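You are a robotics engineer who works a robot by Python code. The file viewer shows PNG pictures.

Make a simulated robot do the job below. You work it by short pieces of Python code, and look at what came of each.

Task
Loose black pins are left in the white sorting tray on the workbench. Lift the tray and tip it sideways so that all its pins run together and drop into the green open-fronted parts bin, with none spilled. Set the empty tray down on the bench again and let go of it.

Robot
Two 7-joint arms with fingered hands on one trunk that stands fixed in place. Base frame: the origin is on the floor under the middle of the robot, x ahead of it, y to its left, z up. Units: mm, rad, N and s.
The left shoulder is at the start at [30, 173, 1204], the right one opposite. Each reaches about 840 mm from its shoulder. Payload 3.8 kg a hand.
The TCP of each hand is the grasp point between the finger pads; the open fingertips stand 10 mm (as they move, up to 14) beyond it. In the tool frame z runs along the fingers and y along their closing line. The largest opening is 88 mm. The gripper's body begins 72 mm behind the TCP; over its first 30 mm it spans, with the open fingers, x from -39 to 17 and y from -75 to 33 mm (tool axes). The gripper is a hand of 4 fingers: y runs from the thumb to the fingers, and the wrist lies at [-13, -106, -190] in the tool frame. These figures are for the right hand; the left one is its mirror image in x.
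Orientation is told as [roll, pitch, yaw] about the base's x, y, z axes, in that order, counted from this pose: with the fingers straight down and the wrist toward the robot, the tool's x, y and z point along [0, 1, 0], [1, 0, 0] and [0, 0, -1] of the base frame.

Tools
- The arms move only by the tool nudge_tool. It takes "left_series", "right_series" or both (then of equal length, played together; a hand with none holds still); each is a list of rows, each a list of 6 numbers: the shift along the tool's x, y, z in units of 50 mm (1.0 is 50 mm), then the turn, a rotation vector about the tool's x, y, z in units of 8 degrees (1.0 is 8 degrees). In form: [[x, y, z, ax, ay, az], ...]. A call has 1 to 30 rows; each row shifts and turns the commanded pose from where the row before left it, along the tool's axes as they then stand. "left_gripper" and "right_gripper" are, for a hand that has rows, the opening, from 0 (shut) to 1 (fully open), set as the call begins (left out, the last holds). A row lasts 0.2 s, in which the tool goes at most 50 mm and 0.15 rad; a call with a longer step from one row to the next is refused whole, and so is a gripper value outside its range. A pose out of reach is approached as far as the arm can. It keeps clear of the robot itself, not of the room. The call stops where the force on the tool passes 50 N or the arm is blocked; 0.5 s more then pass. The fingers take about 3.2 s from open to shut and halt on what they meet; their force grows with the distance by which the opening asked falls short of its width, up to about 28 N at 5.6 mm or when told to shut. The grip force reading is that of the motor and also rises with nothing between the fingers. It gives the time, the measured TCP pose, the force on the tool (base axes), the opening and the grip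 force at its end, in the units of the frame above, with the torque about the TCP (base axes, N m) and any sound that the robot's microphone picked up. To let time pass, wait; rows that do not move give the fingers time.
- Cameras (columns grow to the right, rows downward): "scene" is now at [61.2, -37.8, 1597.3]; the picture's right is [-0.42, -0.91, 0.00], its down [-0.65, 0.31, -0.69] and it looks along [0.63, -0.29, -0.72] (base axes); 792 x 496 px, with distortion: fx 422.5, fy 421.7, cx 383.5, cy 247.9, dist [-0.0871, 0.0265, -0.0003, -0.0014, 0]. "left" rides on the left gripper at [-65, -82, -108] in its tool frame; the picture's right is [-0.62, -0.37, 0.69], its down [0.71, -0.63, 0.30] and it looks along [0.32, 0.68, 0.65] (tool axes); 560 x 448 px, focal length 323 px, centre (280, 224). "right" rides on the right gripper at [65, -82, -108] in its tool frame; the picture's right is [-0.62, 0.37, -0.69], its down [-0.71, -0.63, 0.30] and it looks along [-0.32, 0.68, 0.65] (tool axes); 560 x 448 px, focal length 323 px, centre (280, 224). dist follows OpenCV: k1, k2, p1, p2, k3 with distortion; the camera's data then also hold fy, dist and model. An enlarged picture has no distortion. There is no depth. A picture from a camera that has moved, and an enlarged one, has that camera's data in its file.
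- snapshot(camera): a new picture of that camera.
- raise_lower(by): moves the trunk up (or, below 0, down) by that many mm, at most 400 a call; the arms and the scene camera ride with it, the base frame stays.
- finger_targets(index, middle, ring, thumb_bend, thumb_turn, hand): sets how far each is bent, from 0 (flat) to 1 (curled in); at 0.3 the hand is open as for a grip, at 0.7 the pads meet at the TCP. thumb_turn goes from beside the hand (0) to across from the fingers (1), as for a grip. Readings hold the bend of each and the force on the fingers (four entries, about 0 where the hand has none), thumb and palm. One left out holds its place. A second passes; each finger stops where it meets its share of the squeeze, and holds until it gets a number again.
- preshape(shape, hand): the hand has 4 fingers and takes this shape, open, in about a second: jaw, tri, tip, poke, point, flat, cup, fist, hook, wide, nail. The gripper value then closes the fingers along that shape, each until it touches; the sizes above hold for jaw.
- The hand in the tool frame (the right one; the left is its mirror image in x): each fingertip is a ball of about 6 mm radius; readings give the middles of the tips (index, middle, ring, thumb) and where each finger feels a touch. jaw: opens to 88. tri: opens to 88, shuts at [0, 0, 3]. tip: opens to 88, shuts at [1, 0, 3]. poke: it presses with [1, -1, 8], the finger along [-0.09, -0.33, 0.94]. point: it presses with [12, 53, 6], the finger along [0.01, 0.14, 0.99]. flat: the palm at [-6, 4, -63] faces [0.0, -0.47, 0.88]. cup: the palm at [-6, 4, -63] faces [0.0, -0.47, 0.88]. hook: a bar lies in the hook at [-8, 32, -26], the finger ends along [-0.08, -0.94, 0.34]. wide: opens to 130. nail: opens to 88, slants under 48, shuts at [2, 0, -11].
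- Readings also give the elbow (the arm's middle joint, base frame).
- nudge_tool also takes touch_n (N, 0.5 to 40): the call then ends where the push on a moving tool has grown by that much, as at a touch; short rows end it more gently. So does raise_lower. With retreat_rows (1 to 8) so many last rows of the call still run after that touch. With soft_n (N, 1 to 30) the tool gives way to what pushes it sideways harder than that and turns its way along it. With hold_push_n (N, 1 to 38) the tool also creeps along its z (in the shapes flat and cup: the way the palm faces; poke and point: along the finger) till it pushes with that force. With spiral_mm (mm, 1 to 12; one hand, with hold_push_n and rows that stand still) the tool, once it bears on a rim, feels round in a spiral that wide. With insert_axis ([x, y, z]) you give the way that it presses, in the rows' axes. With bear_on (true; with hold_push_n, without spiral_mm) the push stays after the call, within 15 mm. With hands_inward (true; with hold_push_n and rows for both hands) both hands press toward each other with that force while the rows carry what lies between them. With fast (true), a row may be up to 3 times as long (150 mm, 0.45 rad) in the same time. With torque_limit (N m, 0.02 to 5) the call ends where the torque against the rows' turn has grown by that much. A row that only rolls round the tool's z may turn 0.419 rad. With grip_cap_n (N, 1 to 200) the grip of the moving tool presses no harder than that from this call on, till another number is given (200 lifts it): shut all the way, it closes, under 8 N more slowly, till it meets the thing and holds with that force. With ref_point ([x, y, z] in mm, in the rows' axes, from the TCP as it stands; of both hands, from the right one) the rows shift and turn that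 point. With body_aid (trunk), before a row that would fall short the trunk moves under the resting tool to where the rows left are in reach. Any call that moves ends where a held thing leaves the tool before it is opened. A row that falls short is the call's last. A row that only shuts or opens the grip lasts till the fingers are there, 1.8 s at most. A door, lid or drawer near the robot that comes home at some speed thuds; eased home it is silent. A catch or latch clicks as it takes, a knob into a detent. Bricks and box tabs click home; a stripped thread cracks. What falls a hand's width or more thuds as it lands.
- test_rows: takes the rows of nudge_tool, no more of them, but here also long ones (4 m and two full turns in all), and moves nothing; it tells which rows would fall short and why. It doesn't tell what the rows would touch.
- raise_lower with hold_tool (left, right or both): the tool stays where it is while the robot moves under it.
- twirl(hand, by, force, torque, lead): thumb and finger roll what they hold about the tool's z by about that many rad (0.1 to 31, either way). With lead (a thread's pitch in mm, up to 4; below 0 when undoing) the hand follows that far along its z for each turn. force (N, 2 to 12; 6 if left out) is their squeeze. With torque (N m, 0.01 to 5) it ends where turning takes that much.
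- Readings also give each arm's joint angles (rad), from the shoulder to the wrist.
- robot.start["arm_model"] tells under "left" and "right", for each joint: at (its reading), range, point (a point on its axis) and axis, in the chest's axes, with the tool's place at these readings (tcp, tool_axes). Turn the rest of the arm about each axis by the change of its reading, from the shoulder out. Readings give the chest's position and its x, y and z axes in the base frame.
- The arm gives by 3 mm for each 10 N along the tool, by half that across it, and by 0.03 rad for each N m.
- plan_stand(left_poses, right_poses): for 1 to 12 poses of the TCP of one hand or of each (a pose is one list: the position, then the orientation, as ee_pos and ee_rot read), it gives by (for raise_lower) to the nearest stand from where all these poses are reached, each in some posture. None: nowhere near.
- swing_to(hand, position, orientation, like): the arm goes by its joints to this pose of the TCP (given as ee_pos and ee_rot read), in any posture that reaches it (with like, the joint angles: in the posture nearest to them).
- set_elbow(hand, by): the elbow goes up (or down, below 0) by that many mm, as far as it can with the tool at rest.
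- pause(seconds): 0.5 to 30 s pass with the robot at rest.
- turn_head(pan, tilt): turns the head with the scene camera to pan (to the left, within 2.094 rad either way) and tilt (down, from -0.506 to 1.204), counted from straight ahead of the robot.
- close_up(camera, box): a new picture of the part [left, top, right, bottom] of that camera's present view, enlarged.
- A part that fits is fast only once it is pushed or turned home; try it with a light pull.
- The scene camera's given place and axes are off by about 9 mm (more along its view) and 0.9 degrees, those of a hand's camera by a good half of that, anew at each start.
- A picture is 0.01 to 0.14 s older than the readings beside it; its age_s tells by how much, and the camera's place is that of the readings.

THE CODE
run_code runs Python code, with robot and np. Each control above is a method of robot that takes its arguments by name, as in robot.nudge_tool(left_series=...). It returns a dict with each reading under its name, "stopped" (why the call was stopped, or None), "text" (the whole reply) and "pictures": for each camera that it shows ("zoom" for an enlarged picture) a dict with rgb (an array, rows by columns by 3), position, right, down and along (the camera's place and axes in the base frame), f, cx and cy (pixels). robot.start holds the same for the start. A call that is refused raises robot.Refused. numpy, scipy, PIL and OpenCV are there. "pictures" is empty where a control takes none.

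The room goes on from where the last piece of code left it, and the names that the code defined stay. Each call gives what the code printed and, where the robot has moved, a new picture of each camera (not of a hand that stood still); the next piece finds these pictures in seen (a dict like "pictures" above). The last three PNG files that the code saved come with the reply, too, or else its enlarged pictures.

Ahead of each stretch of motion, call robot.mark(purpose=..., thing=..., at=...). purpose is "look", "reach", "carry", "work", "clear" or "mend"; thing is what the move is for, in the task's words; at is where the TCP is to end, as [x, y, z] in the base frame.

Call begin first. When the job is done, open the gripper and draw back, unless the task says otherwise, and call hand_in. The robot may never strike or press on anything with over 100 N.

Request:
begin()

```text
The code runs in /workdir/runs/start0.
time: 0.0
left_ee_pos: [589.8, 72.0, 1206.5]
left_ee_rot: [-0.001, 0.0, 0.0]
left_contact_force: [0.2, 0.7, 0.6]
left_torque: [-0.04, 0.0, -0.01]
left_opening: 87.4
left_grip_force: 0.1
left_shape: jaw
left_bend: [0.3, 0.3, 0.3, 0.3, 0.97]
left_finger forces: [0.1, 0.1, 0.0, 0.1, 0.1, 0.0]
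left_fingertips: [[-5.6, 49.8, 2.3], [9.1, 50.1, 2.9], [23.2, 50.7, 0.7], [0.7, -49.7, 1.6]]
left_joint angles: [-0.394, 0.548, -0.11, 1.511, -0.719, 0.648, 0.688]
left_elbow: [214.3, 192.4, 1468.5]
right_ee_pos: [398.8, -382.4, 1195.1]
right_ee_rot: [0.001, 0.001, 0.001]
right_contact_force: [0.4, 0.2, 0.4]
right_torque: [0.0, 0.01, 0.01]
right_opening: 87.9
right_grip_force: 0.0
right_shape: jaw
right_bend: [0.3, 0.3, 0.3, 0.3, 0.97]
right_finger forces: [0.0, 0.0, 0.0, 0.0, 0.0, 0.0]
right_fingertips: [[4.7, 48.2, 2.5], [-9.2, 49.8, 3.0], [-23.0, 50.1, 0.1], [-0.2, -50.0, 0.1]]
right_joint angles: [0.536, -0.075, 0.024, 2.032, 0.126, 0.469, -0.719]
right_elbow: [41.3, -289.9, 1507.8]
trunk travel left (down, up): [-211.0, 379.0]
chest position: [0.7, -0.1, 1204.9]
chest axes: [[1.0, 0.0, -0.0002], [0.0, 1.0, 0.0001], [0.0002, -0.0001, 1.0]]
head pan, tilt: [-0.436, 0.806]
at 0 s; pictures: scene, right, left
```

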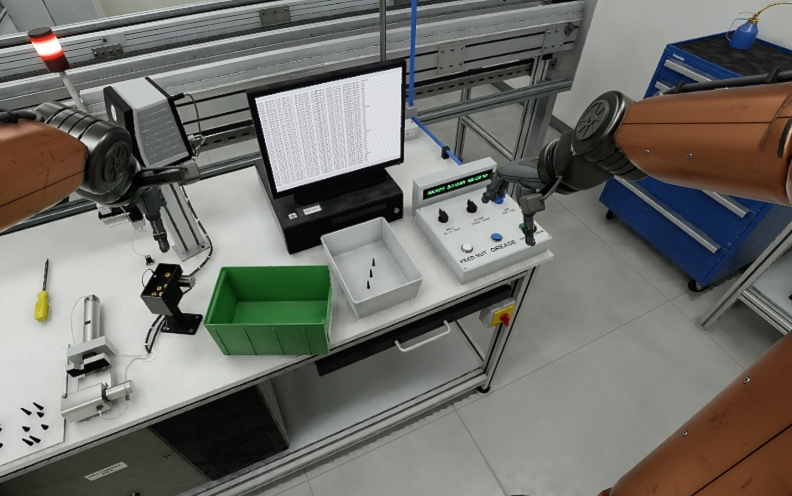

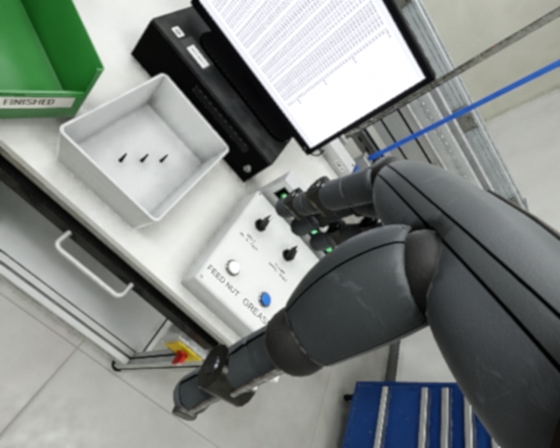

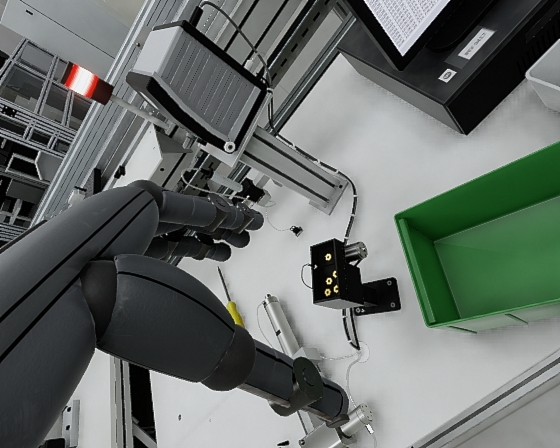

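```python
from PIL import Image
print(robot.start.keys())
S=robot.start['pictures']
for k,v in S.items():
    print(k,{a:b for a,b in v.items() if a!='rgb'})
print(robot.start['arm_model'])
z1=robot.close_up(camera='scene',box=[300,200,450,330])['pictures']['zoom']
z2=robot.close_up(camera='scene',box=[190,240,350,370])['pictures']['zoom']
z3=robot.close_up(camera='right',box=[0,40,250,240])['pictures']['zoom']
for z in (z1,z2,z3): print({a:b for a,b in z.items() if a!='rgb'}, z['rgb'].shape)
```

```text
dict_keys(['stopped', 'text', 'time', 'left_ee_pos', 'left_ee_rot', 'left_contact_force', 'left_torque', 'left_opening', 'left_grip_force', 'left_shape', 'left_bend', 'left_finger forces', 'left_fingertips', 'left_joint angles', 'left_elbow', 'right_ee_pos', 'right_ee_rot', 'right_contact_force', 'right_torque', 'right_opening', 'right_grip_force', 'right_shape', 'right_bend', 'right_finger forces', 'right_fingertips', 'right_joint angles', 'right_elbow', 'trunk travel left (down, up)', 'chest position', 'chest axes', 'head pan, tilt', 'pictures', 'arm_model'])
scene {'position': array([  61.2,  -37.8, 1597.3]), 'right': array([-0.4232, -0.906 ,  0.    ]), 'down': array([-0.6537,  0.3054, -0.6924]), 'along': array([ 0.6273, -0.2931, -0.7215]), 'f': 422.5, 'cx': 383.5, 'cy': 247.9, 'fy': 421.7, 'dist': array([-0.0871,  0.0265, -0.0003, -0.0014,  0.    ]), 'model': 'radial', 'age_s': 0.04}
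right {'position': array([ 316.4, -316.4, 1302.5]), 'right': array([ 0.3693, -0.6196,  0.6926]), 'down': array([-0.6304, -0.7147, -0.3032]), 'along': array([ 0.6829, -0.3246, -0.6544]), 'f': 323.1, 'cx': 280.0, 'cy': 224.0, 'age_s': 0.025}
left {'position': array([ 506.8,    6.9, 1312.9]), 'right': array([-0.3672, -0.6194, -0.6939]), 'down': array([-0.6314,  0.7138, -0.303 ]), 'along': array([ 0.6831,  0.3269, -0.6532]), 'f': 323.1, 'cx': 280.0, 'cy': 224.0, 'age_s': 0.02}
{'left': {'at': [-0.39514, 0.54734, -0.10926, 1.51198, -0.71873, 0.64752, 0.68801], 'range': [[-2.25147, 2.25147], [-1.46608, 2.05949], [-2.56563, 2.56563], [0.03491, 2.56563], [-2.86234, 2.86234], [-2.00713, 2.00713], [-3.00197, 3.00197]], 'point': [[29.7, 119.3, -148.3], [29.7, 173.5, 0.3], [76.1, 183.7, 84.5], [213.8, 193.5, 266.6], [310.2, 161.5, 264.4], [482.7, 84.0, 192.3], [524.9, 84.0, 136.4]], 'axis': [[-0.0002, 0.343, 0.9394], [0.385, 0.867, -0.3165], [-0.4801, -0.1047, -0.871], [0.2968, 0.9149, -0.2736], [-0.8523, 0.383, 0.3562], [0.507, 0.7725, 0.3824], [-0.6021, 0.0, 0.7984]], 'slides': [False, False, False, False, False, False, False], 'tcp': [588.7, 71.4, 2.5], 'tool_axes': [[0.0, 1.0, 0.0001], [1.0, 0.0, 0.0004], [0.0004, 0.0001, -1.0]]}, 'right': {'at': [0.53547, -0.07575, 0.02513, 2.03087, 0.12497, 0.4688, -0.7182], 'range': [[-2.25147, 2.25147], [-1.46608, 2.05949], [-2.56563, 2.56563], [0.03491, 2.56563], [-2.86234, 2.86234], [-2.00713, 2.00713], [-3.00197, 3.00197]], 'point': [[29.7, -119.1, -148.3], [29.7, -173.3, 0.3], [23.4, -202.9, 92.2], [39.5, -289.0, 303.1], [128.2, -334.7, 283.5], [291.8, -394.9, 180.8], [334.0, -394.9, 124.9]], 'axis': [[0.0002, 0.3428, -0.9394], [0.5101, 0.8079, 0.295], [-0.0653, -0.3056, 0.9499], [0.4884, 0.8203, 0.2975], [0.8087, -0.2975, -0.5075], [0.5255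, 0.753, 0.396], [0.602, -0.0002, -0.7985]], 'slides': [False, False, False, False, False, False, False], 'tcp': [397.8, -382.3, -9.0], 'tool_axes': [[0.0001, 1.0, -0.0002], [1.0, -0.0001, 0.0002], [0.0002, -0.0002, -1.0]]}}
{'position': array([  61.2,  -37.8, 1597.3]), 'right': array([-0.4232, -0.906 ,  0.    ]), 'down': array([-0.6537,  0.3054, -0.6924]), 'along': array([ 0.6273, -0.2931, -0.7215]), 'f': 1606.7, 'cx': 428.3, 'cy': 183.2, 'age_s': 0.04} (498, 792, 3)
{'position': array([  61.2,  -37.8, 1597.3]), 'right': array([-0.4232, -0.906 ,  0.    ]), 'down': array([-0.6537,  0.3054, -0.6924]), 'along': array([ 0.6273, -0.2931, -0.7215]), 'f': 1579.5, 'cx': 828.4, 'cy': 29.8, 'age_s': 0.04} (498, 792, 3)
{'position': array([ 316.4, -316.4, 1302.5]), 'right': array([ 0.3693, -0.6196,  0.6926]), 'down': array([-0.6304, -0.7147, -0.3032]), 'along': array([ 0.6829, -0.3246, -0.6544]), 'f': 723.7, 'cx': 627.2, 'cy': 412.2, 'age_s': 0.025} (448, 560, 3)
at 0 s; pictures: 002_zoom.png, 003_zoom.png, 004_zoom.png
```

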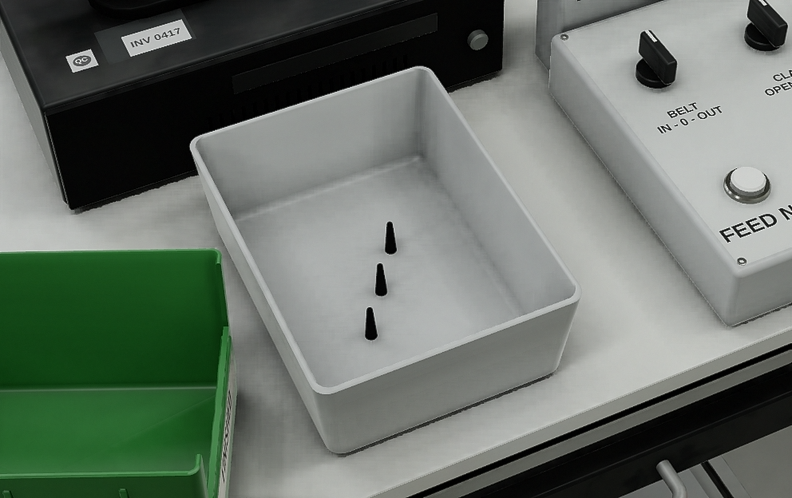

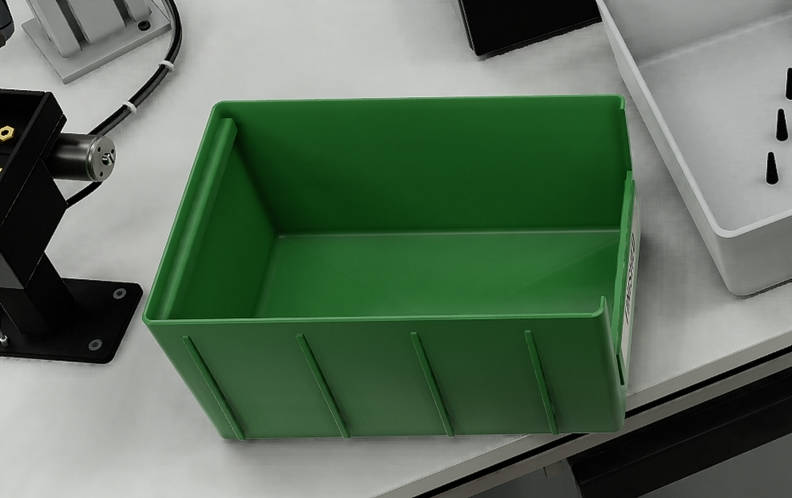

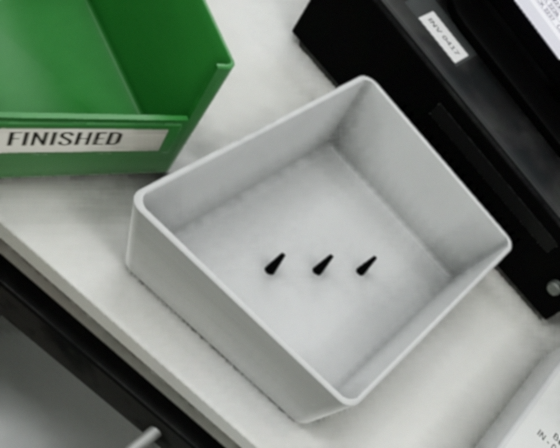

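```python
import cv2
np.set_printoptions(precision=1,suppress=True)
def ray(c,u,v):
    if 'dist' in c and c.get('dist') is not None:
        K=np.array([[c['f'],0,c['cx']],[0,c.get('fy',c['f']),c['cy']],[0,0,1]])
        p=cv2.undistortPoints(np.array([[[u,v]]],float),K,np.array(c['dist']))[0,0]
    else:
        p=[(u-c['cx'])/c['f'],(v-c['cy'])/c['f']]
    d=np.array(c['right'])*p[0]+np.array(c['down'])*p[1]+np.array(c['along'])
    return np.array(c['position'],float),d/np.linalg.norm(d)
def tri(*obs):
    A=np.zeros((3,3));b=np.zeros(3);R=[]
    for c,u,v in obs:
        o,d=ray(c,u,v);M=np.eye(3)-np.outer(d,d);A+=M;b+=M@o;R.append((o,M))
    p=np.linalg.solve(A,b)
    return p,[round(float(np.linalg.norm(M@(p-o))),1) for o,M in R]
def onz(c,u,v,z):
    o,d=ray(c,u,v);return o+d*(z-o[2])/d[2]
def proj(c,p):
    q=np.array(p)-c['position'];x=q@c['right']/(q@c['along']);y=q@c['down']/(q@c['along'])
    if 'dist' in c:
        k1,k2,p1,p2,k3=c['dist'];r2=x*x+y*y;s=1+k1*r2+k2*r2*r2
        x,y=x*s+2*p1*x*y+p2*(r2+2*x*x),y*s+p1*(r2+2*y*y)+2*p2*x*y
    return np.array([c['cx']+c['f']*x,c['cy']+c.get('fy',c['f'])*y])
for n,a,b in [('FL',(192,141),(367,76)),('FR',(424,66),(512,243)),('NR',(579,297),(349,404)),('NL',(322,393),(134,197)),
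 ('p1',(391,251),(360,271)),('p2',(381,293),(317,270)),('p3',(371,337),(269,270)),('p1t',(390,222),(375,257)),('p3t',(370,308),(283,254)),
 ('NLb',(337,454),(127,266)),('NRb',(555,373),(303,421)),('binFR',(624,97),None),('pcbot',(72,210),(295,37))]:
    if b: print(n,*tri((z1,*a),(z3,*b)))
print('binFR',*tri((z2,624,97),(z3,232,65)))
z4=robot.close_up(camera='left',box=[360,120,560,360])['pictures']['zoom']
z5=robot.close_up(camera='right',box=[0,0,150,130])['pictures']['zoom']
z6=robot.close_up(camera='scene',box=[230,40,570,300])['pictures']['zoom']
```

```text
FL [ 743.7 -200.   917. ] [0.8, 0.8]
FR [ 731.6 -348.2  930.6] [1.1, 1.1]
NR [ 538.8 -349.5  923.5] [3.6, 3.6]
NL [ 545.6 -200.7  912.6] [3.1, 3.1]
p1 [ 664.7 -293.7  856.9] [1.8, 1.8]
p2 [ 640.2 -275.7  853.1] [2.4, 2.4]
p3 [ 614.9 -257.7  849.3] [2.6, 2.6]
p1t [ 664.4 -293.9  882. ] [0.7, 0.7]
p3t [ 614.2 -258.   875.9] [1.8, 1.8]
NLb [ 554.3 -209.8  838. ] [2.4, 2.4]
NRb [ 550.2 -344.1  846.8] [5.6, 5.6]
pcbot [ 796.3 -127.9  837.8] [0.6, 0.6]
binFR [ 621.6 -177.1  955.5] [1.0, 1.0]
at 0 s; pictures: 005_zoom.png, 006_zoom.png, 007_zoom.png
```

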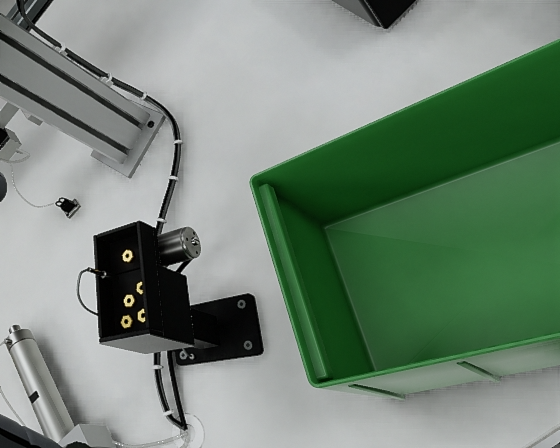

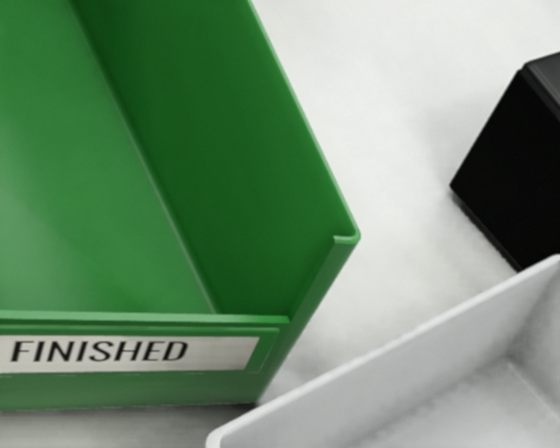

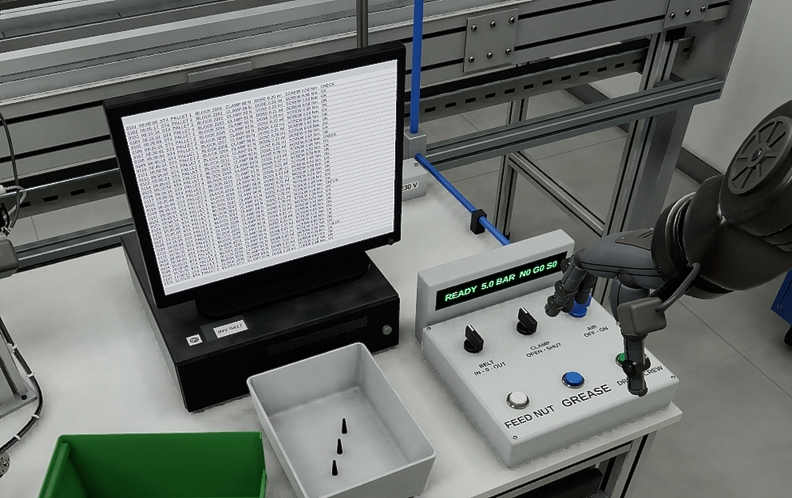

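```python
from scipy.spatial.transform import Rotation as Rot
R0=np.array([[0,1,0],[1,0,0],[0,0,-1]],float).T
def Rof(rpy): return Rot.from_euler('xyz',rpy).as_matrix()@R0
def rpyof(R): return Rot.from_matrix(R@R0.T).as_euler('xyz')
st=robot.start
tips={}
for h in ('left','right'):
    R=Rof(st[h+'_ee_rot']);tips[h]=np.array(st[h+'_ee_pos'])+np.array(st[h+'_fingertips'])@R.T
    print(h,tips[h],[proj(S['scene'],t) for t in tips[h]],[proj(S[h],t) for t in tips[h]])
z7=robot.close_up(camera='scene',box=[460,170,580,250])['pictures']['zoom']
z8=robot.close_up(camera='scene',box=[90,185,210,265])['pictures']['zoom']
z9=robot.close_up(camera='right',box=[140,170,400,430])['pictures']['zoom']
def draw(c,pts,name,lines=None):
    im=np.ascontiguousarray(c['rgb']).copy()
    for p in pts:
        u=proj(c,p);cv2.circle(im,(int(round(u[0])),int(round(u[1]))),3,(255,0,0),1)
    for a,b in (lines or []):
        u=proj(c,a);v=proj(c,b);cv2.line(im,tuple(int(round(x)) for x in u),tuple(int(round(x)) for x in v),(255,0,255),1)
    Image.fromarray(im).save(name)
draw(z7,tips['right'],'a.png');draw(z8,tips['left'],'b.png');draw(z9,tips['right'],'c.png')
```

```text
left [[ 639.6   66.4 1204.2]
 [ 639.9   81.1 1203.6]
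 [ 640.5   95.2 1205.8]
 [ 540.1   72.7 1204.9]] [array([156.1, 198.3]), array([146.1, 201.3]), array([135.6, 202.6]), array([156.4, 242.2])] [array([261.8, 208.9]), array([247.1, 227.5]), array([230. , 242.8]), array([341.8, 389.1])]
right [[ 447.  -377.6 1192.6]
 [ 448.6 -391.5 1192. ]
 [ 448.9 -405.3 1194.9]
 [ 348.8 -382.6 1195. ]] [array([479.3, 197.8]), array([486.2, 195. ]), array([493.8, 191.1]), array([522.9, 237.1])] [array([297.9, 214.7]), array([312.6, 230.7]), array([330.3, 245.5]), array([219.3, 392.7])]
at 0 s; pictures: a.png, b.png, c.png
```

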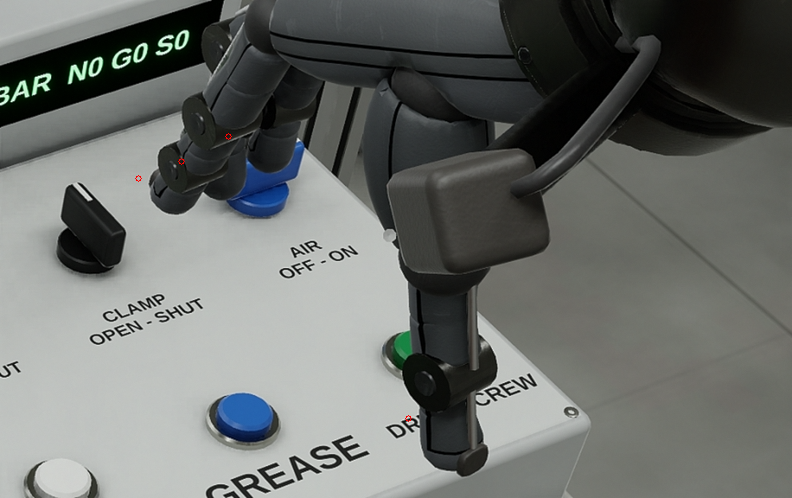

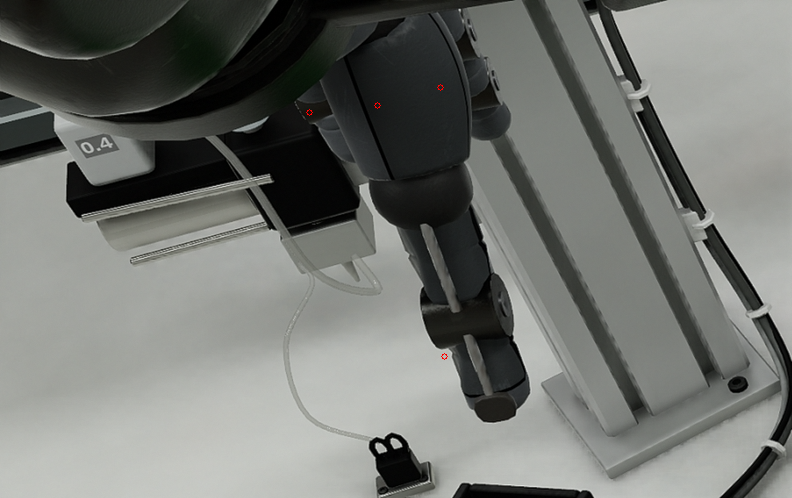

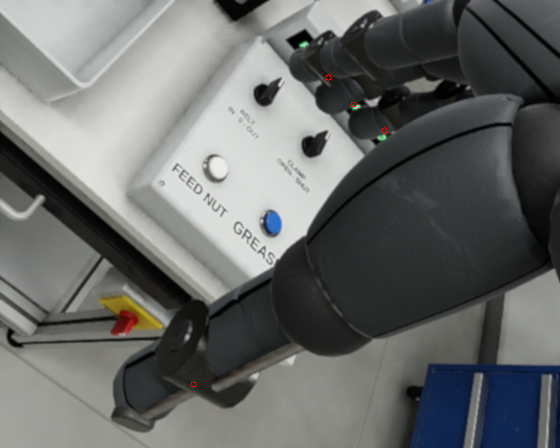

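```python
from scipy.optimize import least_squares
sc,rc,lc=S['scene'],S['right'],S['left']
obs={ # name: list of (camid, picture,u,v)
'FL':[(0,z1,192,141),(1,z3,367,76)],
'FR':[(0,z1,424,66),(1,z3,512,243)],
'NR':[(0,z1,579,297),(1,z3,349,404)],
'NL':[(0,z1,322,393),(1,z3,134,197)],
'p1':[(0,z1,391,251),(1,z3,360,271)],'p2':[(0,z1,381,293),(1,z3,317,270)],'p3':[(0,z1,371,337),(1,z3,269,270)],
'p1t':[(0,z1,390,222),(1,z3,375,257)],'p3t':[(0,z1,370,308),(1,z3,283,254)],
'pcbot':[(0,z1,70,209),(1,z5,450,186),(2,z4,386,27)],
'bFF':[(0,z2,623,96),(1,z5,358,236)],
'bBF':[(0,z2,216,102),(2,z4,251,179)],
'bBN':[(0,z2,144,321),(2,z4,313,387)],
'bfl':[(0,z2,277,235),(2,z4,324,226)],
'plate':[(0,z2,66,82),(2,z4,129,177)],
'scr':[(0,z2,144,25),(2,z4,150,124)],
's1':[(0,z2,120,294),(2,z4,241,304)],'s2':[(0,z2,96,345),(2,z4,247,345)],
'wb':[(0,z6,518,398),(1,z9,217,166)],'bb':[(0,z7,245,412),(1,z9,273,221)],
'cs':[(0,z1,742,261),(1,z9,162,183)],
'qc':[(0,z1,81,60),(1,rc,178,32),(2,lc,447,75)],
'inv':[(0,z1,156,38),(1,z3,443,36),(2,lc,476,43)],
'pw':[(0,z1,479,40),(1,rc,247,169)],
'monTR':[(0,z6,404,42),(1,rc,436,79)],
'monBR':[(0,z6,401,240),(1,rc,309,154)],
}
names=list(obs)
def corr(c,e):
    R=Rot.from_rotvec(e[3:]).as_matrix();d=dict(c)
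    d['position']=c['position']+e[:3]
    for k in('right','down','along'): d[k]=R@c[k]
    return d
P0=np.array([tri(*[(c,u,v) for _,c,u,v in obs[n]])[0] for n in names])
tipobs=[(0,z7,'right',0,171,191),(0,z7,'right',3,450,447),(0,z8,'left',3,495,392),(0,z8,'left',0,489,119),(1,z9,'right',0,306,66),(1,z9,'right',1,333,97),(1,z9,'right',2,366,122),(1,z9,'right',3,142,390)]
def res(x,wt=1):
    E=x[:18].reshape(3,6);P=dict(zip(names,x[24:].reshape(-1,3)));r=[]
    for n in names:
        for i,c,u,v in obs[n]:
            r+=list((proj(corr(c,E[i]),P[n])-[u,v])/c['f']/0.0018)
    for i,s in enumerate([1,.6,.6]):
        r+=list(E[i,:3]/(6*s))+list(E[i,3:]/(0.01*s))
    for g in (['FL','FR','NR','NL'],['p1','p2','p3'],['bFF','bBF','bBN'],['s1','s2'],['p1t','p3t'],['qc','inv']):
        z=np.array([P[n][2] for n in g]);r+=list((z-z.mean())/0.7)
    r.append((P['pcbot'][2]-P['plate'][2])/3)
    for i,c,h,k,u,v in tipobs:
        off=x[21:24] if k==3 else x[18:21]
        r+=list(wt*(proj(corr(c,E[i]),tips[h][k]+off*[1,1 if h=='right' else -1,1])-[u,v])/c['f']/(0.004 if i==0 else 0.012))
    r+=list(x[18:24]/4)
    return np.array(r)
for wt in (0,1):
    sol=least_squares(res,np.r_[np.zeros(24),P0.ravel()],args=(wt,),x_scale='jac')
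    E=sol.x[:18].reshape(3,6);P=dict(zip(names,sol.x[24:].reshape(-1,3)))
    print('cost',sol.cost,E[:,:3],np.degrees(E[:,3:]),sol.x[18:24])
    for n in names: print(n,P[n])
```

```text
cost 7.039044148960203 [[ 3.3  5.7  3.1]
 [ 0.7 -1.3  0.9]
 [-1.9 -0.7 -2. ]] [[ 0.6 -0.1  0.4]
 [ 0.1 -0.3 -0.2]
 [-0.1  0.2  0.1]] [-0. -0.  0. -0.  0.  0.]
FL [ 789.1 -190.6  881.7]
FR [ 791.1 -354.5  881.6]
NR [ 572.1 -353.8  881.6]
NL [ 572.3 -191.4  881.7]
p1 [ 712.2 -292.8  806.7]
p2 [ 682.4 -272.7  806.7]
p3 [ 651.8 -252.9  806.7]
p1t [ 710.9 -293.   834.6]
p3t [ 651.  -253.3  834.6]
pcbot [ 836.  -112.3  808.9]
bFF [ 653.8 -166.2  928.2]
bBF [746.7  44.2 928.2]
bBN [615.  102.9 928.1]
bfl [740.1  41.  810.3]
plate [932.1 147.4 808.7]
scr [956.2  90.4 815.6]
s1 [739.  137.5 807.1]
s2 [708.2 155.5 807.1]
wb [ 616.9 -497.2  872.3]
bb [ 612.1 -577.9  880.2]
cs [ 570.5 -466.   858.6]
qc [ 871.1 -145.4  901.2]
inv [ 870.9 -196.3  901.6]
pw [ 828.1 -413.2  851.2]
monTR [ 941.5 -485.3 1206.4]
monBR [ 912.5 -475.8  938.8]
cost 10.65858512351484 [[ 3.5  0.2  4.2]
 [ 1.8 -6.   2. ]
 [-1.1 -4.4 -1.8]] [[ 0.6 -0.2  0.3]
 [ 0.  -0.3 -0.3]
 [-0.3  0.1  0. ]] [ 0.6  0.  -0.7 -3.   0.9 -1.4]
FL [ 790.7 -196.7  882.2]
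FR [ 792.6 -360.8  882.2]
NR [ 573.4 -359.7  882.1]
NL [ 573.7 -197.1  882.3]
p1 [ 713.9 -298.9  806.9]
p2 [ 684.1 -278.7  806.9]
p3 [ 653.4 -258.9  806.9]
p1t [ 712.4 -299.1  834.9]
p3t [ 652.5 -259.2  834.9]
pcbot [ 838.4 -118.3  808.6]
bFF [ 655.1 -172.2  929.1]
bBF [748.1  38.9 929.1]
bBN [616.5  97.7 929. ]
bfl [741.8  35.5 811. ]
plate [934.9 141.9 808.5]
scr [957.3  84.5 817.2]
s1 [740.9 132.  807.6]
s2 [710.  150.  807.6]
wb [ 618.2 -503.6  872.5]
bb [ 614.4 -585.4  879.1]
cs [ 571.7 -472.2  858.9]
qc [ 873.6 -151.4  901. ]
inv [ 873.4 -202.5  901.5]
pw [ 830.2 -419.8  851.1]
monTR [ 942.1 -491.4 1207.6]
monBR [ 914.3 -482.5  939.3]
at 0 s; pictures: none, as the robot has not moved
```

```python
J=sol.jac;C=np.linalg.inv(J.T@J);i=24+3*names.index('NL');print('sd NL',np.sqrt(np.diag(C))[i:i+3])
c1,c2,c3,c5=corr(z1,E[0]),corr(z2,E[0]),corr(z3,E[1]),corr(z5,E[1])
print('bFN',onz(c2,606,317,929),'bottoms',onz(c2,225,440,806),onz(c2,622,432,806))
print('front lip',tri((c2,630,172),(c5,290,318)))
print('tray bottom',tri((c1,337,454),(c3,127,266)),tri((c1,555,373),(c3,303,421)),onz(c1,450,413,805),onz(c3,215,350,805))
print('bench edge',onz(c1,500,452,805),onz(c1,780,338,805))
print('wall top in/out',onz(c1,450,341,882),onz(c1,451,346,882))
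def Rx(a):return Rot.from_euler('x',a,degrees=True).as_matrix()
def Ry(a):return Rot.from_euler('y',a,degrees=True).as_matrix()
def Rz(a):return Rot.from_euler('z',a,degrees=True).as_matrix()
def rows_of(p,R,poses):
    rows=[]
    for q,Q in poses:
        rows.append([float(x) for x in np.r_[R.T@(q-p)/50,np.degrees(Rot.from_matrix(R.T@Q).as_rotvec())/8]]);p,R=q,Q
    return rows
def pose(r): return np.array(r['right_ee_pos'],float),Rof(r['right_ee_rot'])
last=st
G=np.array([577,-278,838.]);RG=Ry(-15)@R0
lip=np.array([789,-199,882.])
def tipR(T,phi,psi):
    a=np.array([-np.sin(np.radians(phi)),np.cos(np.radians(phi)),0])
    return Rz(psi)@Rot.from_rotvec(a*np.radians(T)).as_matrix()
binc=np.array([636,-37,929.])
for psiE in (50,70,90,110):
    poses=[(G+[0,0,90],RG),(G,RG),(G+[0,0,170],RG)]
    for T in (20,45,70,90,105,120,135):
        s=min(1,T/90);Rt=tipR(T,55,psiE*T/135)
        L=(lip+[0,0,170])*(1-s)+s*(binc+[8,0,30])
        poses.append((L+Rt@(G-lip),Rt@RG))
    print('psi',psiE)
    for q,Q in poses[3:]: print(q,'wrist',q+Q@[-13,-106,-190],'cam',q+Q@[65,-82,-108],'axis',100*Q@[0,.602,.7985])
    print(robot.test_rows(right_series=rows_of(*pose(last),poses))['text'])
```

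```text
sd NL [3.8 1.8 5.8]
bFN [ 518.5 -114.9  929. ] bottoms [615.2  91.7 806. ] [ 525.4 -112.1  806. ]
front lip (array([ 648. , -167.6,  871.4]), [0.7, 0.7])
tray bottom (array([ 582.9, -207. ,  802.7]), [0.8, 0.8]) (array([ 586.6, -353.4,  797.7]), [1.5, 1.5]) [ 580.6 -279.4  805. ] [ 579.  -279.8  805. ]
bench edge [ 542.7 -294.2  805. ] [ 544.4 -490.8  805. ]
wall top in/out [ 575.6 -277.2  882. ] [ 572.2 -276.2  882. ]
psi 50
[ 555.  -272.1 1053.7] wrist [ 433.8 -252.  1233.8] cam [ 453.7 -195.8 1134.6] axis [ 67.1 -10.9 -73.3]
[ 543.4 -232.2 1106.1] wrist [ 445.7 -156.2 1285.5] cam [ 441.4 -142.6 1170.7] axis [ 57.7 -31.3 -75.5]
[ 532.9 -156.5 1139.7] wrist [ 435.5  -26.2 1284.8] cam [ 421.3  -62.5 1175.8] axis [ 57.1 -52.  -63.5]
[ 514.4  -77.2 1145.3] wrist [ 402.3   82.2 1242.9] cam [ 391.8    9.5 1153.5] axis [ 62.7 -63.4 -45.2]
[ 515.6  -40.  1150.4] wrist [ 387.2  127.7 1204.2] cam [ 385.2   33.7 1136.8] axis [ 69.2 -66.6 -27.7]
[ 508.4   -3.8 1142.4] wrist [ 363.1  158.6 1148.8] cam [ 372.5   50.8 1107.9] axis [ 76.1 -64.3  -8.4]
[ 494.    27.  1121.9] wrist [ 334.8  170.  1080.5] cam [ 356.5   57.  1068.9] axis [ 81.9 -56.2  11.6]
every row is in reach
right fingertips at the last pose, as now bent (base frame): [[533.0, 22.0, 1092.0], [539.0, 31.0, 1100.0], [544.0, 43.0, 1106.0], [453.0, 26.0, 1151.0]]
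psi 70
[ 560.9 -282.3 1053.7] wrist [ 438.8 -268.5 1233.8] cam [ 455.8 -211.4 1134.6] axis [ 67.6  -7.4 -73.3]
[ 557.9 -251.5 1106.1] wrist [ 452.  -187.4 1285.5] cam [ 446.1 -174.4 1170.7] axis [ 60.9 -24.4 -75.5]
[ 550.3 -180.9 1139.7] wrist [ 431.1  -70.3 1284.8] cam [ 423.6 -108.5 1175.8] axis [ 65.5 -40.9 -63.5]
[ 527.2 -106.  1145.3] wrist [ 381.4   23.2 1242.9] cam [ 387.9  -50.  1153.5] axis [ 75.7 -47.2 -45.2]
[ 521.1  -74.3 1150.4] wrist [ 352.4   52.8 1204.2] cam [ 375.7  -38.3 1136.8] axis [ 84.6 -45.6 -27.7]
[ 504.7  -46.8 1142.4] wrist [ 316.8   63.5 1148.8] cam [ 358.7  -36.3 1107.9] axis [ 92.1 -38.   -8.4]
[ 481.1  -28.2 1121.9] wrist [ 282.7   51.8 1080.5] cam [ 341.7  -47.  1068.9] axis [ 96.2 -24.8  11.6]
every row is in reach
right fingertips at the last pose, as now bent (base frame): [[519.0, -20.0, 1092.0], [523.0, -9.0, 1100.0], [523.0, 4.0, 1106.0], [443.0, -43.0, 1151.0]]
psi 90
[ 567.3 -292.3 1053.7] wrist [ 444.7 -284.8 1233.8] cam [ 458.7 -226.9 1134.6] axis [ 67.9  -3.9 -73.3]
[ 574.4 -269.  1106.1] wrist [ 461.8 -217.7 1285.5] cam [ 454.5 -205.4 1170.7] axis [ 63.3 -17.1 -75.5]
[ 571.8 -201.9 1139.7] wrist [ 434.6 -114.5 1284.8] cam [ 434.1 -153.4 1175.8] axis [ 71.8 -28.4 -63.5]
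[ 546.3 -131.1 1145.3] wrist [ 374.5  -39.  1242.9] cam [ 397.8 -108.7 1153.5] axis [ 84.5 -28.5 -45.2]
[ 535.6 -105.9 1150.4] wrist [ 339.   -28.7 1204.2] cam [ 385.9 -110.2 1136.8] axis [ 93.7 -21.3 -27.7]
[ 514.3  -88.8 1142.4] wrist [ 301.7  -41.3 1148.8] cam [ 372.1 -123.5 1107.9] axis [99.3 -8.  -8.4]
[ 488.   -84.4 1121.9] wrist [ 274.1  -77.1 1080.5] cam [ 363.3 -149.8 1068.9] axis [98.9  9.6 11.6]
every row is in reach
right fingertips at the last pose, as now bent (base frame): [[521.0, -63.0, 1092.0], [520.0, -52.0, 1100.0], [516.0, -40.0, 1106.0], [457.0, -111.0, 1151.0]]
psi 110
[ 574.2 -301.9 1053.7] wrist [ 451.4 -300.8 1233.8] cam [ 462.4 -242.2 1134.6] axis [ 68.   -0.4 -73.3]
[ 592.9 -284.5 1106.1] wrist [ 475.1 -246.6 1285.5] cam [ 466.4 -235.2 1170.7] axis [ 64.9  -9.7 -75.5]
[ 596.7 -218.5 1139.7] wrist [ 446.  -157.3 1284.8] cam [ 452.5 -195.7 1175.8] axis [ 75.7 -15.1 -63.5]
[ 570.6 -151.1 1145.3] wrist [ 382.3 -101.1 1242.9] cam [ 421.  -163.5 1153.5] axis [ 88.8  -8.2 -45.2]
[ 558.  -132.5 1150.4] wrist [ 348.  -110.8 1204.2] cam [ 415.  -176.7 1136.8] axis [ 96.    4.7 -27.7]
[ 536.3 -125.9 1142.4] wrist [ 319.4 -145.6 1148.8] cam [ 411.5 -202.4 1107.9] axis [97.  22.7 -8.4]
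[ 513.6 -134.9 1121.9] wrist [ 310.1 -201.2 1080.5] cam [ 418.8 -239.  1068.9] axis [89.6 42.8 11.6]
every row is in reach
right fingertips at the last pose, as now bent (base frame): [[537.0, -104.0, 1092.0], [532.0, -93.0, 1100.0], [524.0, -83.0, 1106.0], [494.0, -170.0, 1151.0]]
at 0 s; pictures: scene
```

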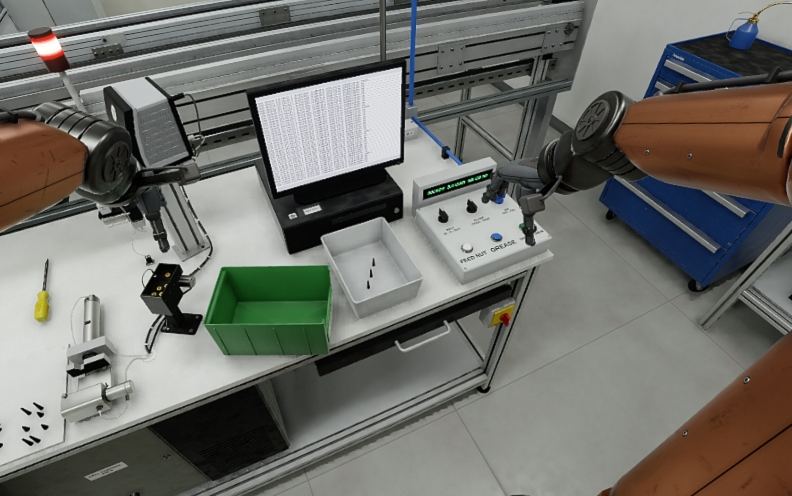

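```python
c7,c9=corr(z7,E[0]),corr(z9,E[1])
p,R=pose(st)
for n,a,b in [('itip',(171,191),(306,66)),('iDIP',(192,163),(325,58)),('iPIP',(221,116),(366,48)),('iMCP',(278,22),(490,15)),('ttip',(450,447),(142,390)),('tIP',(449,372),(205,352)),('tMCP',(445,255),(322,297)),('tCMC',(422,95),(560,160))]:
    q,e=tri((c7,*a),(c9,*b));print(n,R.T@(q-p),e)
z=robot.close_up(camera='right',box=[260,140,460,300])['pictures']['zoom']
z=robot.close_up(camera='left',box=[90,150,290,310])['pictures']['zoom']
z=robot.close_up(camera='scene',box=[460,145,590,255])['pictures']['zoom']
```

```text
itip [ 5.4 49.1  2.8] [0.1, 0.1]
iDIP [  8.8  40.1 -13.1] [0.6, 0.6]
iPIP [  8.4  34.5 -30.7] [0.9, 0.9]
iMCP [  9.8  21.3 -67.7] [0.1, 0.1]
ttip [  2.5 -53.9  -0.4] [0.2, 0.2]
tIP [  4.2 -47.8 -18.7] [0.4, 0.4]
tMCP [ 11.5 -43.8 -51.8] [0.1, 0.1]
tCMC [ 17.  -31.8 -86.9] [0.8, 0.8]
at 0 s; pictures: 016_zoom.png, 017_zoom.png, 018_zoom.png
```

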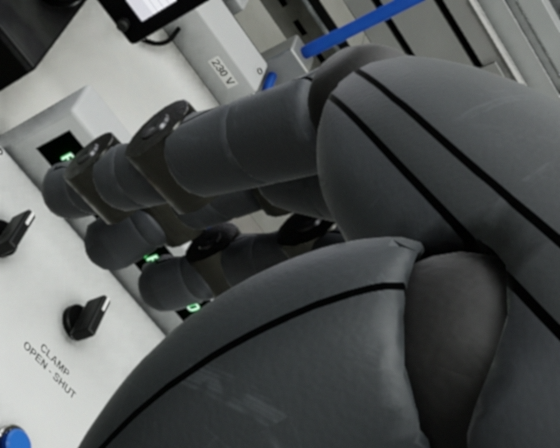

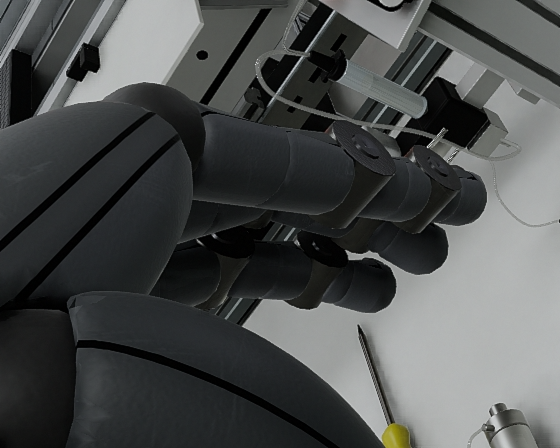

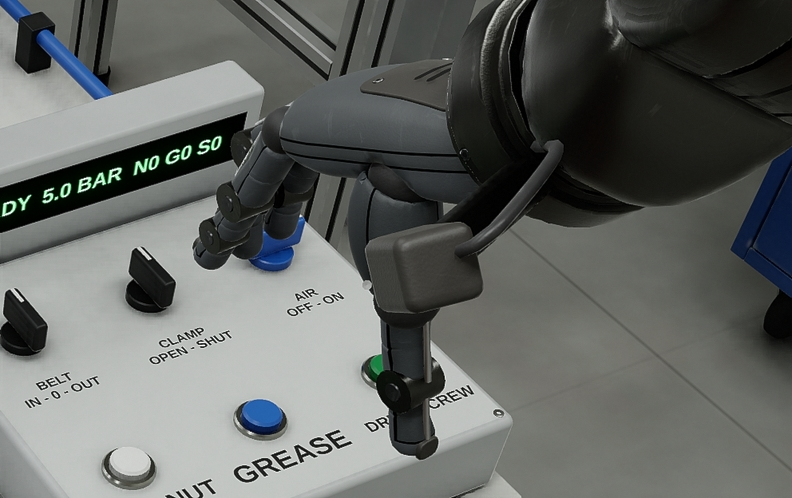

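```python
def slerp(A,B,s): return A@Rot.from_rotvec(s*Rot.from_matrix(A.T@B).as_rotvec()).as_matrix()
def ease(n): return [(1-np.cos(np.pi*(i+1)/n))/2 for i in range(n)]
def show(r):
    for k in ('stopped','time','right_ee_pos','right_ee_rot','right_contact_force','right_torque','right_opening','right_grip_force','right_bend','right_finger forces','right_fingertips','right_joint angles','right_elbow','left_ee_pos','chest position'): print(k,r.get(k))
    print({k:v for k,v in r.items() if k not in st})
def go(poses,**kw):
    global last
    last=robot.nudge_tool(right_series=rows_of(*pose(last),poses),**kw);show(last);return last
p0,Ra=pose(last)
PG=np.array([568,-274,920.])
ctrl=PG+[-25,0,130]
poses=[((1-s)**2*p0+2*s*(1-s)*ctrl+s*s*PG,slerp(Ra,RG,s)) for s in ease(13)]
robot.mark(purpose='reach',thing='white sorting tray',at=[577,-274,838])
go(poses,right_gripper=0.42);
```

```text
stopped None
time 3.0
right_ee_pos [567.9, -274.2, 920.1]
right_ee_rot [0.0, -0.265, 0.001]
right_contact_force [-0.5, 0.2, 0.0]
right_torque [0.03, 0.0, 0.02]
right_opening 37.2
right_grip_force 0.0
right_bend [0.53, 0.54, 0.53, 0.52, 1.0]
right_finger forces [0.1, 0.2, 0.0, 0.0, 0.0, 0.1]
right_fingertips [[4.7, 23.7, 3.5], [-8.7, 24.9, 3.3], [-23.1, 24.2, 0.4], [0.2, -25.4, 2.3]]
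right_joint angles [0.421, 0.871, 0.061, 1.888, -0.136, -0.571, -0.429]
right_elbow [276.5, -335.8, 1335.4]
left_ee_pos [589.6, 72.2, 1206.7]
chest position [0.7, -0.0, 1204.9]
{"right joints allow a turn about the tool's z of": [6.109, -3.316]}
at 3 s; pictures: scene, right
```

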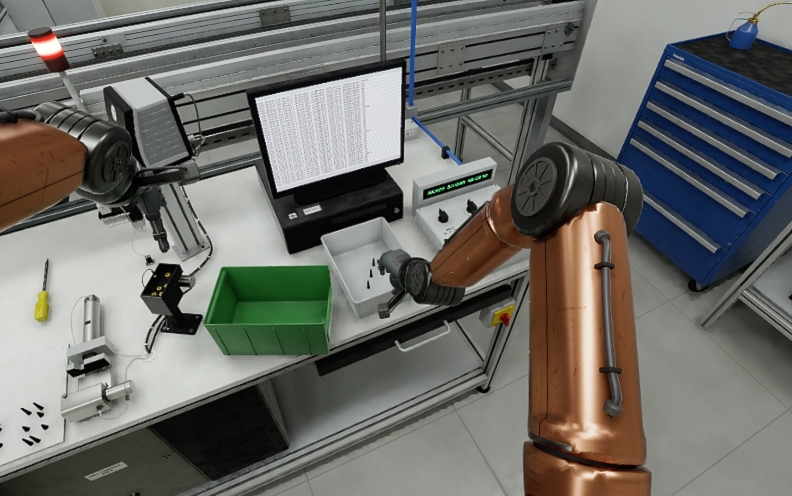

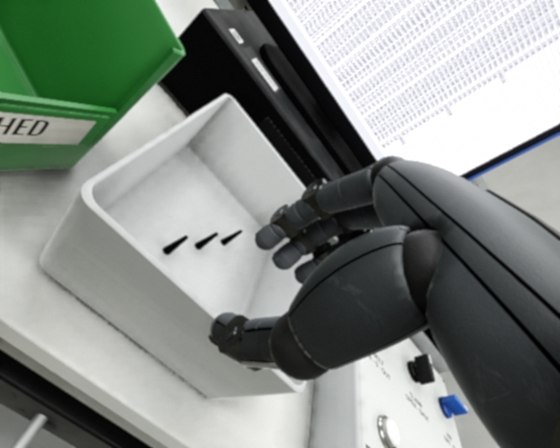

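```python
r2=seen['right'];Rr0=Rof(st['right_ee_rot']);Rr2=pose(last)[1];r2['Rrel']=Rr2@Rr0.T
def corr(c,e):
    M=c.get('Rrel',np.eye(3))
    R=Rot.from_rotvec(M@e[3:]).as_matrix();d=dict(c)
    d['position']=c['position']+M@e[:3]
    for k in('right','down','along'): d[k]=R@c[k]
    return d
new={'FL':(227,93),'NL':(82,189),'NR':(300,390),'p1':(167,249),'p1t':(186,237),'p2':(199,246),'p3':(167,249),'p3t':(187,237),'pcbot':(160,82),'bFF':(185,52),'qc':(236,36),'inv':(265,74),'wb':(393,431)}
new['p1']=(224,242);new['p1t']=(241,231);new.pop('wb')
for n,uv in new.items():
    print(n,uv,proj(corr(r2,E[1]),P[n]));obs[n].append((1,r2,*uv))
sol=least_squares(res,sol.x,args=(1,),x_scale='jac',loss='soft_l1')
E=sol.x[:18].reshape(3,6);P=dict(zip(names,sol.x[24:].reshape(-1,3)))
print('cost',sol.cost,E[:,:3],np.degrees(E[:,3:]),sol.x[18:24])
for n in names[:15]: print(n,P[n])
c1,c2,c3,cr=corr(z1,E[0]),corr(z2,E[0]),corr(z3,E[1]),corr(r2,E[1])
print('NLb',tri((c1,337,454),(c3,127,266),(cr,40,264)),'NRb',tri((c1,555,373),(c3,303,421),(cr,208,398)))
print('bFN',onz(c2,606,317,P['bFF'][2]))
k=['FL','FR','NR','NL']
big=dict(cr);big['rgb']=cv2.resize(cr['rgb'],None,fx=2,fy=2);big['f']*=2;big['cx']=big['cx']*2+.5;big['cy']=big['cy']*2+.5
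draw(big,[P[n] for n in new],'a.png',[(P[k[i]],P[k[(i+1)%4]]) for i in range(4)])
```

```text
FL (227, 93) [230.1  94.7]
NL (82, 189) [ 85.5 191.2]
NR (300, 390) [304.1 391.5]
p1 (224, 242) [223.5 242.5]
p1t (241, 231) [243.1 230.9]
p2 (199, 246) [198.3 246. ]
p3 (167, 249) [166.9 251.2]
p3t (187, 237) [188.8 236.8]
pcbot (160, 82) [151.7  70. ]
bFF (185, 52) [187.4  51.5]
qc (236, 36) [236.4  36.4]
inv (265, 74) [265.1  74.9]
cost 44.05903321557007 [[ 3.3  0.9  5.3]
 [ 1.8 -7.3  2.4]
 [-0.7 -4.3 -2.1]] [[ 0.6 -0.2  0.3]
 [ 0.1 -0.3 -0.3]
 [-0.3  0.  -0.1]] [ 0.3 -0.7 -0.3 -3.2  0.4 -0.8]
FL [ 795.2 -194.9  879.1]
FR [ 796.  -361.8  879.1]
NR [ 574.9 -360.5  878.9]
NL [ 576.2 -196.2  879.2]
p1 [ 712.8 -299.2  808.6]
p2 [ 682.8 -279.5  808.6]
p3 [ 653.4 -258.5  808.6]
p1t [ 714.5 -299.6  831.9]
p3t [ 654.3 -259.7  832.1]
pcbot [ 851.2 -123.1  793.4]
bFF [ 656.9 -172.1  927.4]
bBF [750.7  39.  927.3]
bBN [618.5  98.3 927.2]
bfl [745.8  35.7 806.4]
plate [950.6 145.7 793.6]
NLb (array([ 583.3, -206.8,  802. ]), [0.7, 0.8, 0.5]) NRb (array([ 586.5, -353.8,  796.2]), [0.8, 2.3, 1.6])
bFN [ 519.7 -114.8  927.4]
at 3 s; pictures: a.png
```

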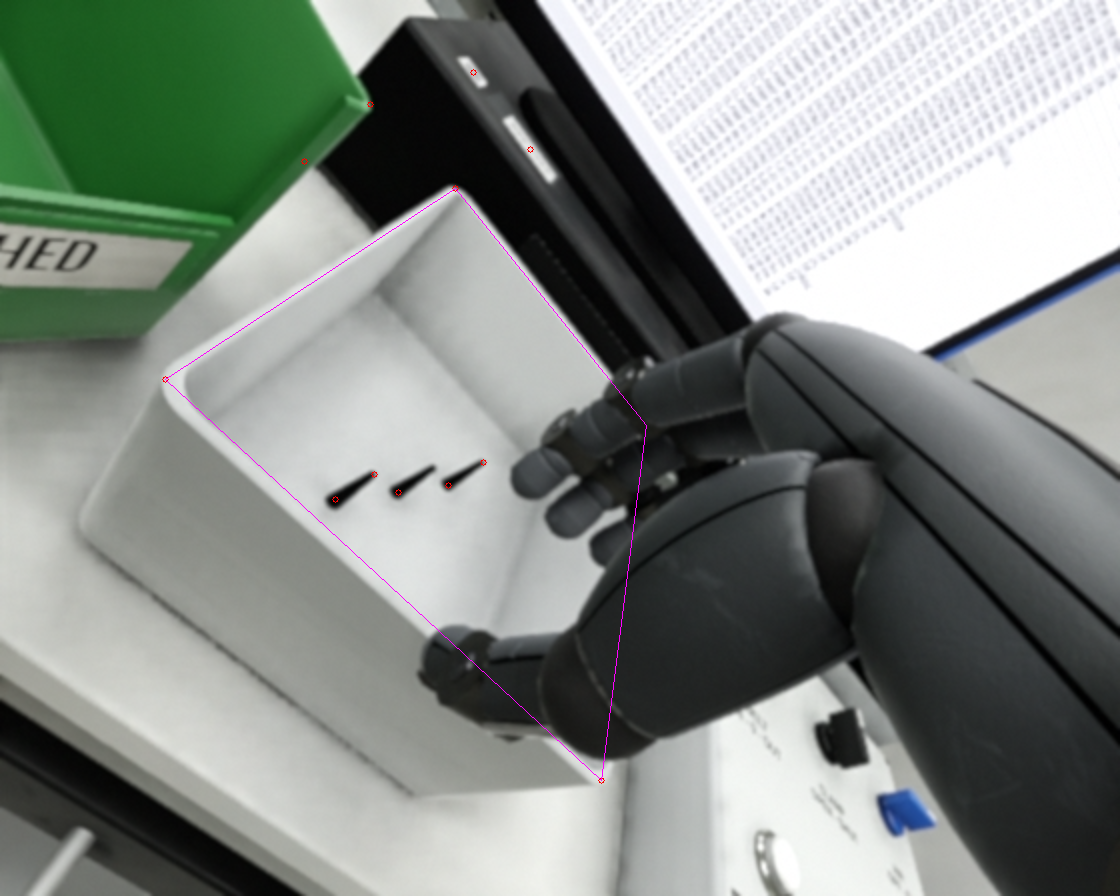

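```python
obs['pcbot'].pop()
sol=least_squares(res,sol.x,args=(1,),x_scale='jac',loss='soft_l1',max_nfev=15)
E=sol.x[:18].reshape(3,6);P=dict(zip(names,sol.x[24:].reshape(-1,3)))
for n in names[:15]: print(n,P[n])
G=np.array([580,-274,832.])
p0,Ra=pose(last)
go([(p0+(G-p0)*s,slerp(Ra,RG,s)) for s in ease(7)])
if last['stopped'] is None and np.linalg.norm(last['right_contact_force'])<3:
    last=robot.nudge_tool(right_series=[[0]*6]*2,right_gripper=0.0);show(last)
```

```text
FL [ 795.  -194.7  878.9]
FR [ 796.3 -361.4  878.9]
NR [ 575.3 -360.5  878.7]
NL [ 576.1 -196.5  879. ]
p1 [ 712.8 -299.1  808.7]
p2 [ 682.8 -279.4  808.7]
p3 [ 653.3 -258.6  808.6]
p1t [ 714.5 -299.5  831.9]
p3t [ 654.3 -259.8  832. ]
pcbot [ 839.2 -118.   808.1]
bFF [ 656.8 -172.2  926.9]
bBF [749.9  39.4 927. ]
bBN [617.5  98.6 926.9]
bfl [743.   36.  809.2]
plate [936.  142.7 807.9]
stopped None
time 5.0
right_ee_pos [578.6, -275.3, 831.8]
right_ee_rot [0.001, -0.263, 0.001]
right_contact_force [-0.2, -0.2, 0.0]
right_torque [-0.02, 0.02, 0.03]
right_opening 37.2
right_grip_force 0.0
right_bend [0.53, 0.54, 0.53, 0.52, 1.0]
right_finger forces [0.0, 0.0, 0.0, 0.0, 0.0, 0.0]
right_fingertips [[4.7, 23.7, 3.5], [-8.7, 24.9, 3.3], [-23.1, 24.2, 0.4], [0.2, -25.4, 2.3]]
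right_joint angles [0.483, 1.131, 0.072, 1.681, -0.206, -0.62, -0.431]
right_elbow [304.7, -341.9, 1254.5]
left_ee_pos [589.7, 72.0, 1206.6]
chest position [0.8, -0.1, 1204.7]
{"right joints allow a turn about the tool's z of": [2.967, -0.524]}
stopped None
time 7.4
right_ee_pos [578.7, -275.1, 831.7]
right_ee_rot [0.0, -0.263, 0.003]
right_contact_force [1.2, -0.1, -0.2]
right_torque [-0.03, 0.08, 0.06]
right_opening 0.0
right_grip_force 28.2
right_bend [0.7, 0.71, 0.71, 0.67, 1.0]
right_finger forces [17.1, 8.3, 2.2, 0.1, 27.0, 0.0]
right_fingertips [[5.2, 2.3, 3.7], [-8.0, 2.5, 3.1], [-23.7, 3.2, -0.2], [1.0, -8.3, 1.3]]
right_joint angles [0.485, 1.131, 0.073, 1.681, -0.208, -0.618, -0.431]
right_elbow [304.7, -341.9, 1254.5]
left_ee_pos [589.7, 72.2, 1206.6]
chest position [0.8, -0.1, 1204.7]
{'left_mean force': [0.06, 0.16, -0.01], 'right_mean force': [0.31, 0.23, 0.07], 'right_touch': [[4.9, -1.4, 3.2], [-8.6, -1.2, 3.0], [-23.6, 0.5, -1.2], [1.0, -5.3, 2.0]], "right joints allow a turn about the tool's z of": [2.967, -0.524]}
at 7 s; pictures: scene, right
```

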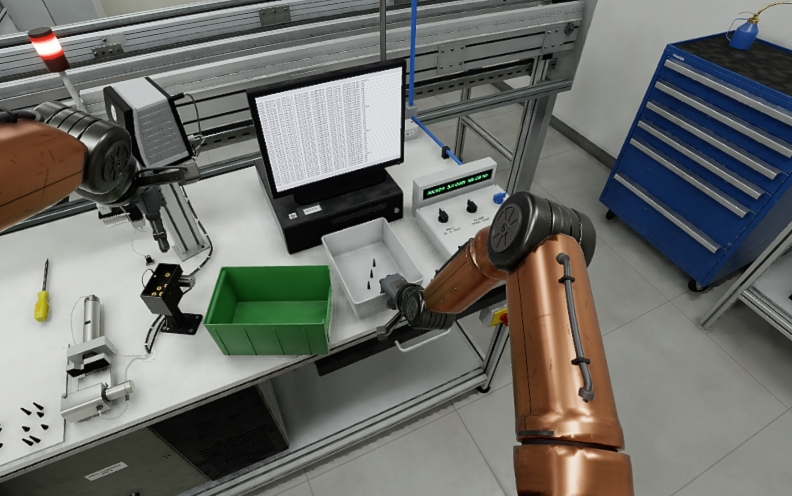

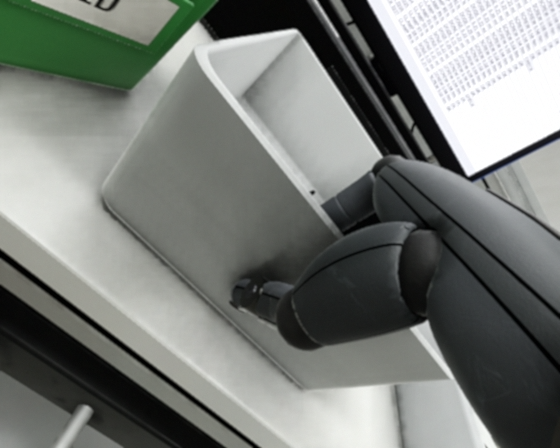

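```python
gr=last;Gp,GR=pose(gr);pic_g=dict(seen)
robot.mark(purpose='carry',thing='white sorting tray',at=[570,-275,995])
U=np.array([570,-275,995.])
go([(Gp+(U-Gp)*s,GR) for s in ease(11)]);
z=robot.close_up(camera='scene',box=[290,130,490,300])['pictures']['zoom']
```

```text
stopped None
time 9.8
right_ee_pos [572.1, -275.4, 995.3]
right_ee_rot [0.0, -0.256, 0.002]
right_contact_force [-0.3, 0.9, -2.9]
right_torque [0.06, 0.24, -0.01]
right_opening 0.0
right_grip_force 28.3
right_bend [0.7, 0.71, 0.71, 0.67, 1.0]
right_finger forces [19.9, 7.7, 1.8, 0.1, 29.3, 0.1]
right_fingertips [[5.3, 2.1, 3.2], [-9.4, 1.4, 2.9], [-23.4, 2.8, -1.4], [1.0, -8.3, 1.3]]
right_joint angles [0.346, 0.677, 0.045, 1.937, -0.052, -0.421, -0.438]
right_elbow [246.5, -322.9, 1394.7]
left_ee_pos [589.9, 72.1, 1206.5]
chest position [1.0, -0.1, 1204.7]
{'right_touch': [[5.0, -0.7, 2.6], [-7.8, -2.2, 1.8], [-23.0, -1.3, -1.5], [1.0, -5.5, 2.4]], "right joints allow a turn about the tool's z of": [6.109, -3.316]}
at 10 s; pictures: scene, right, 025_zoom.png
```

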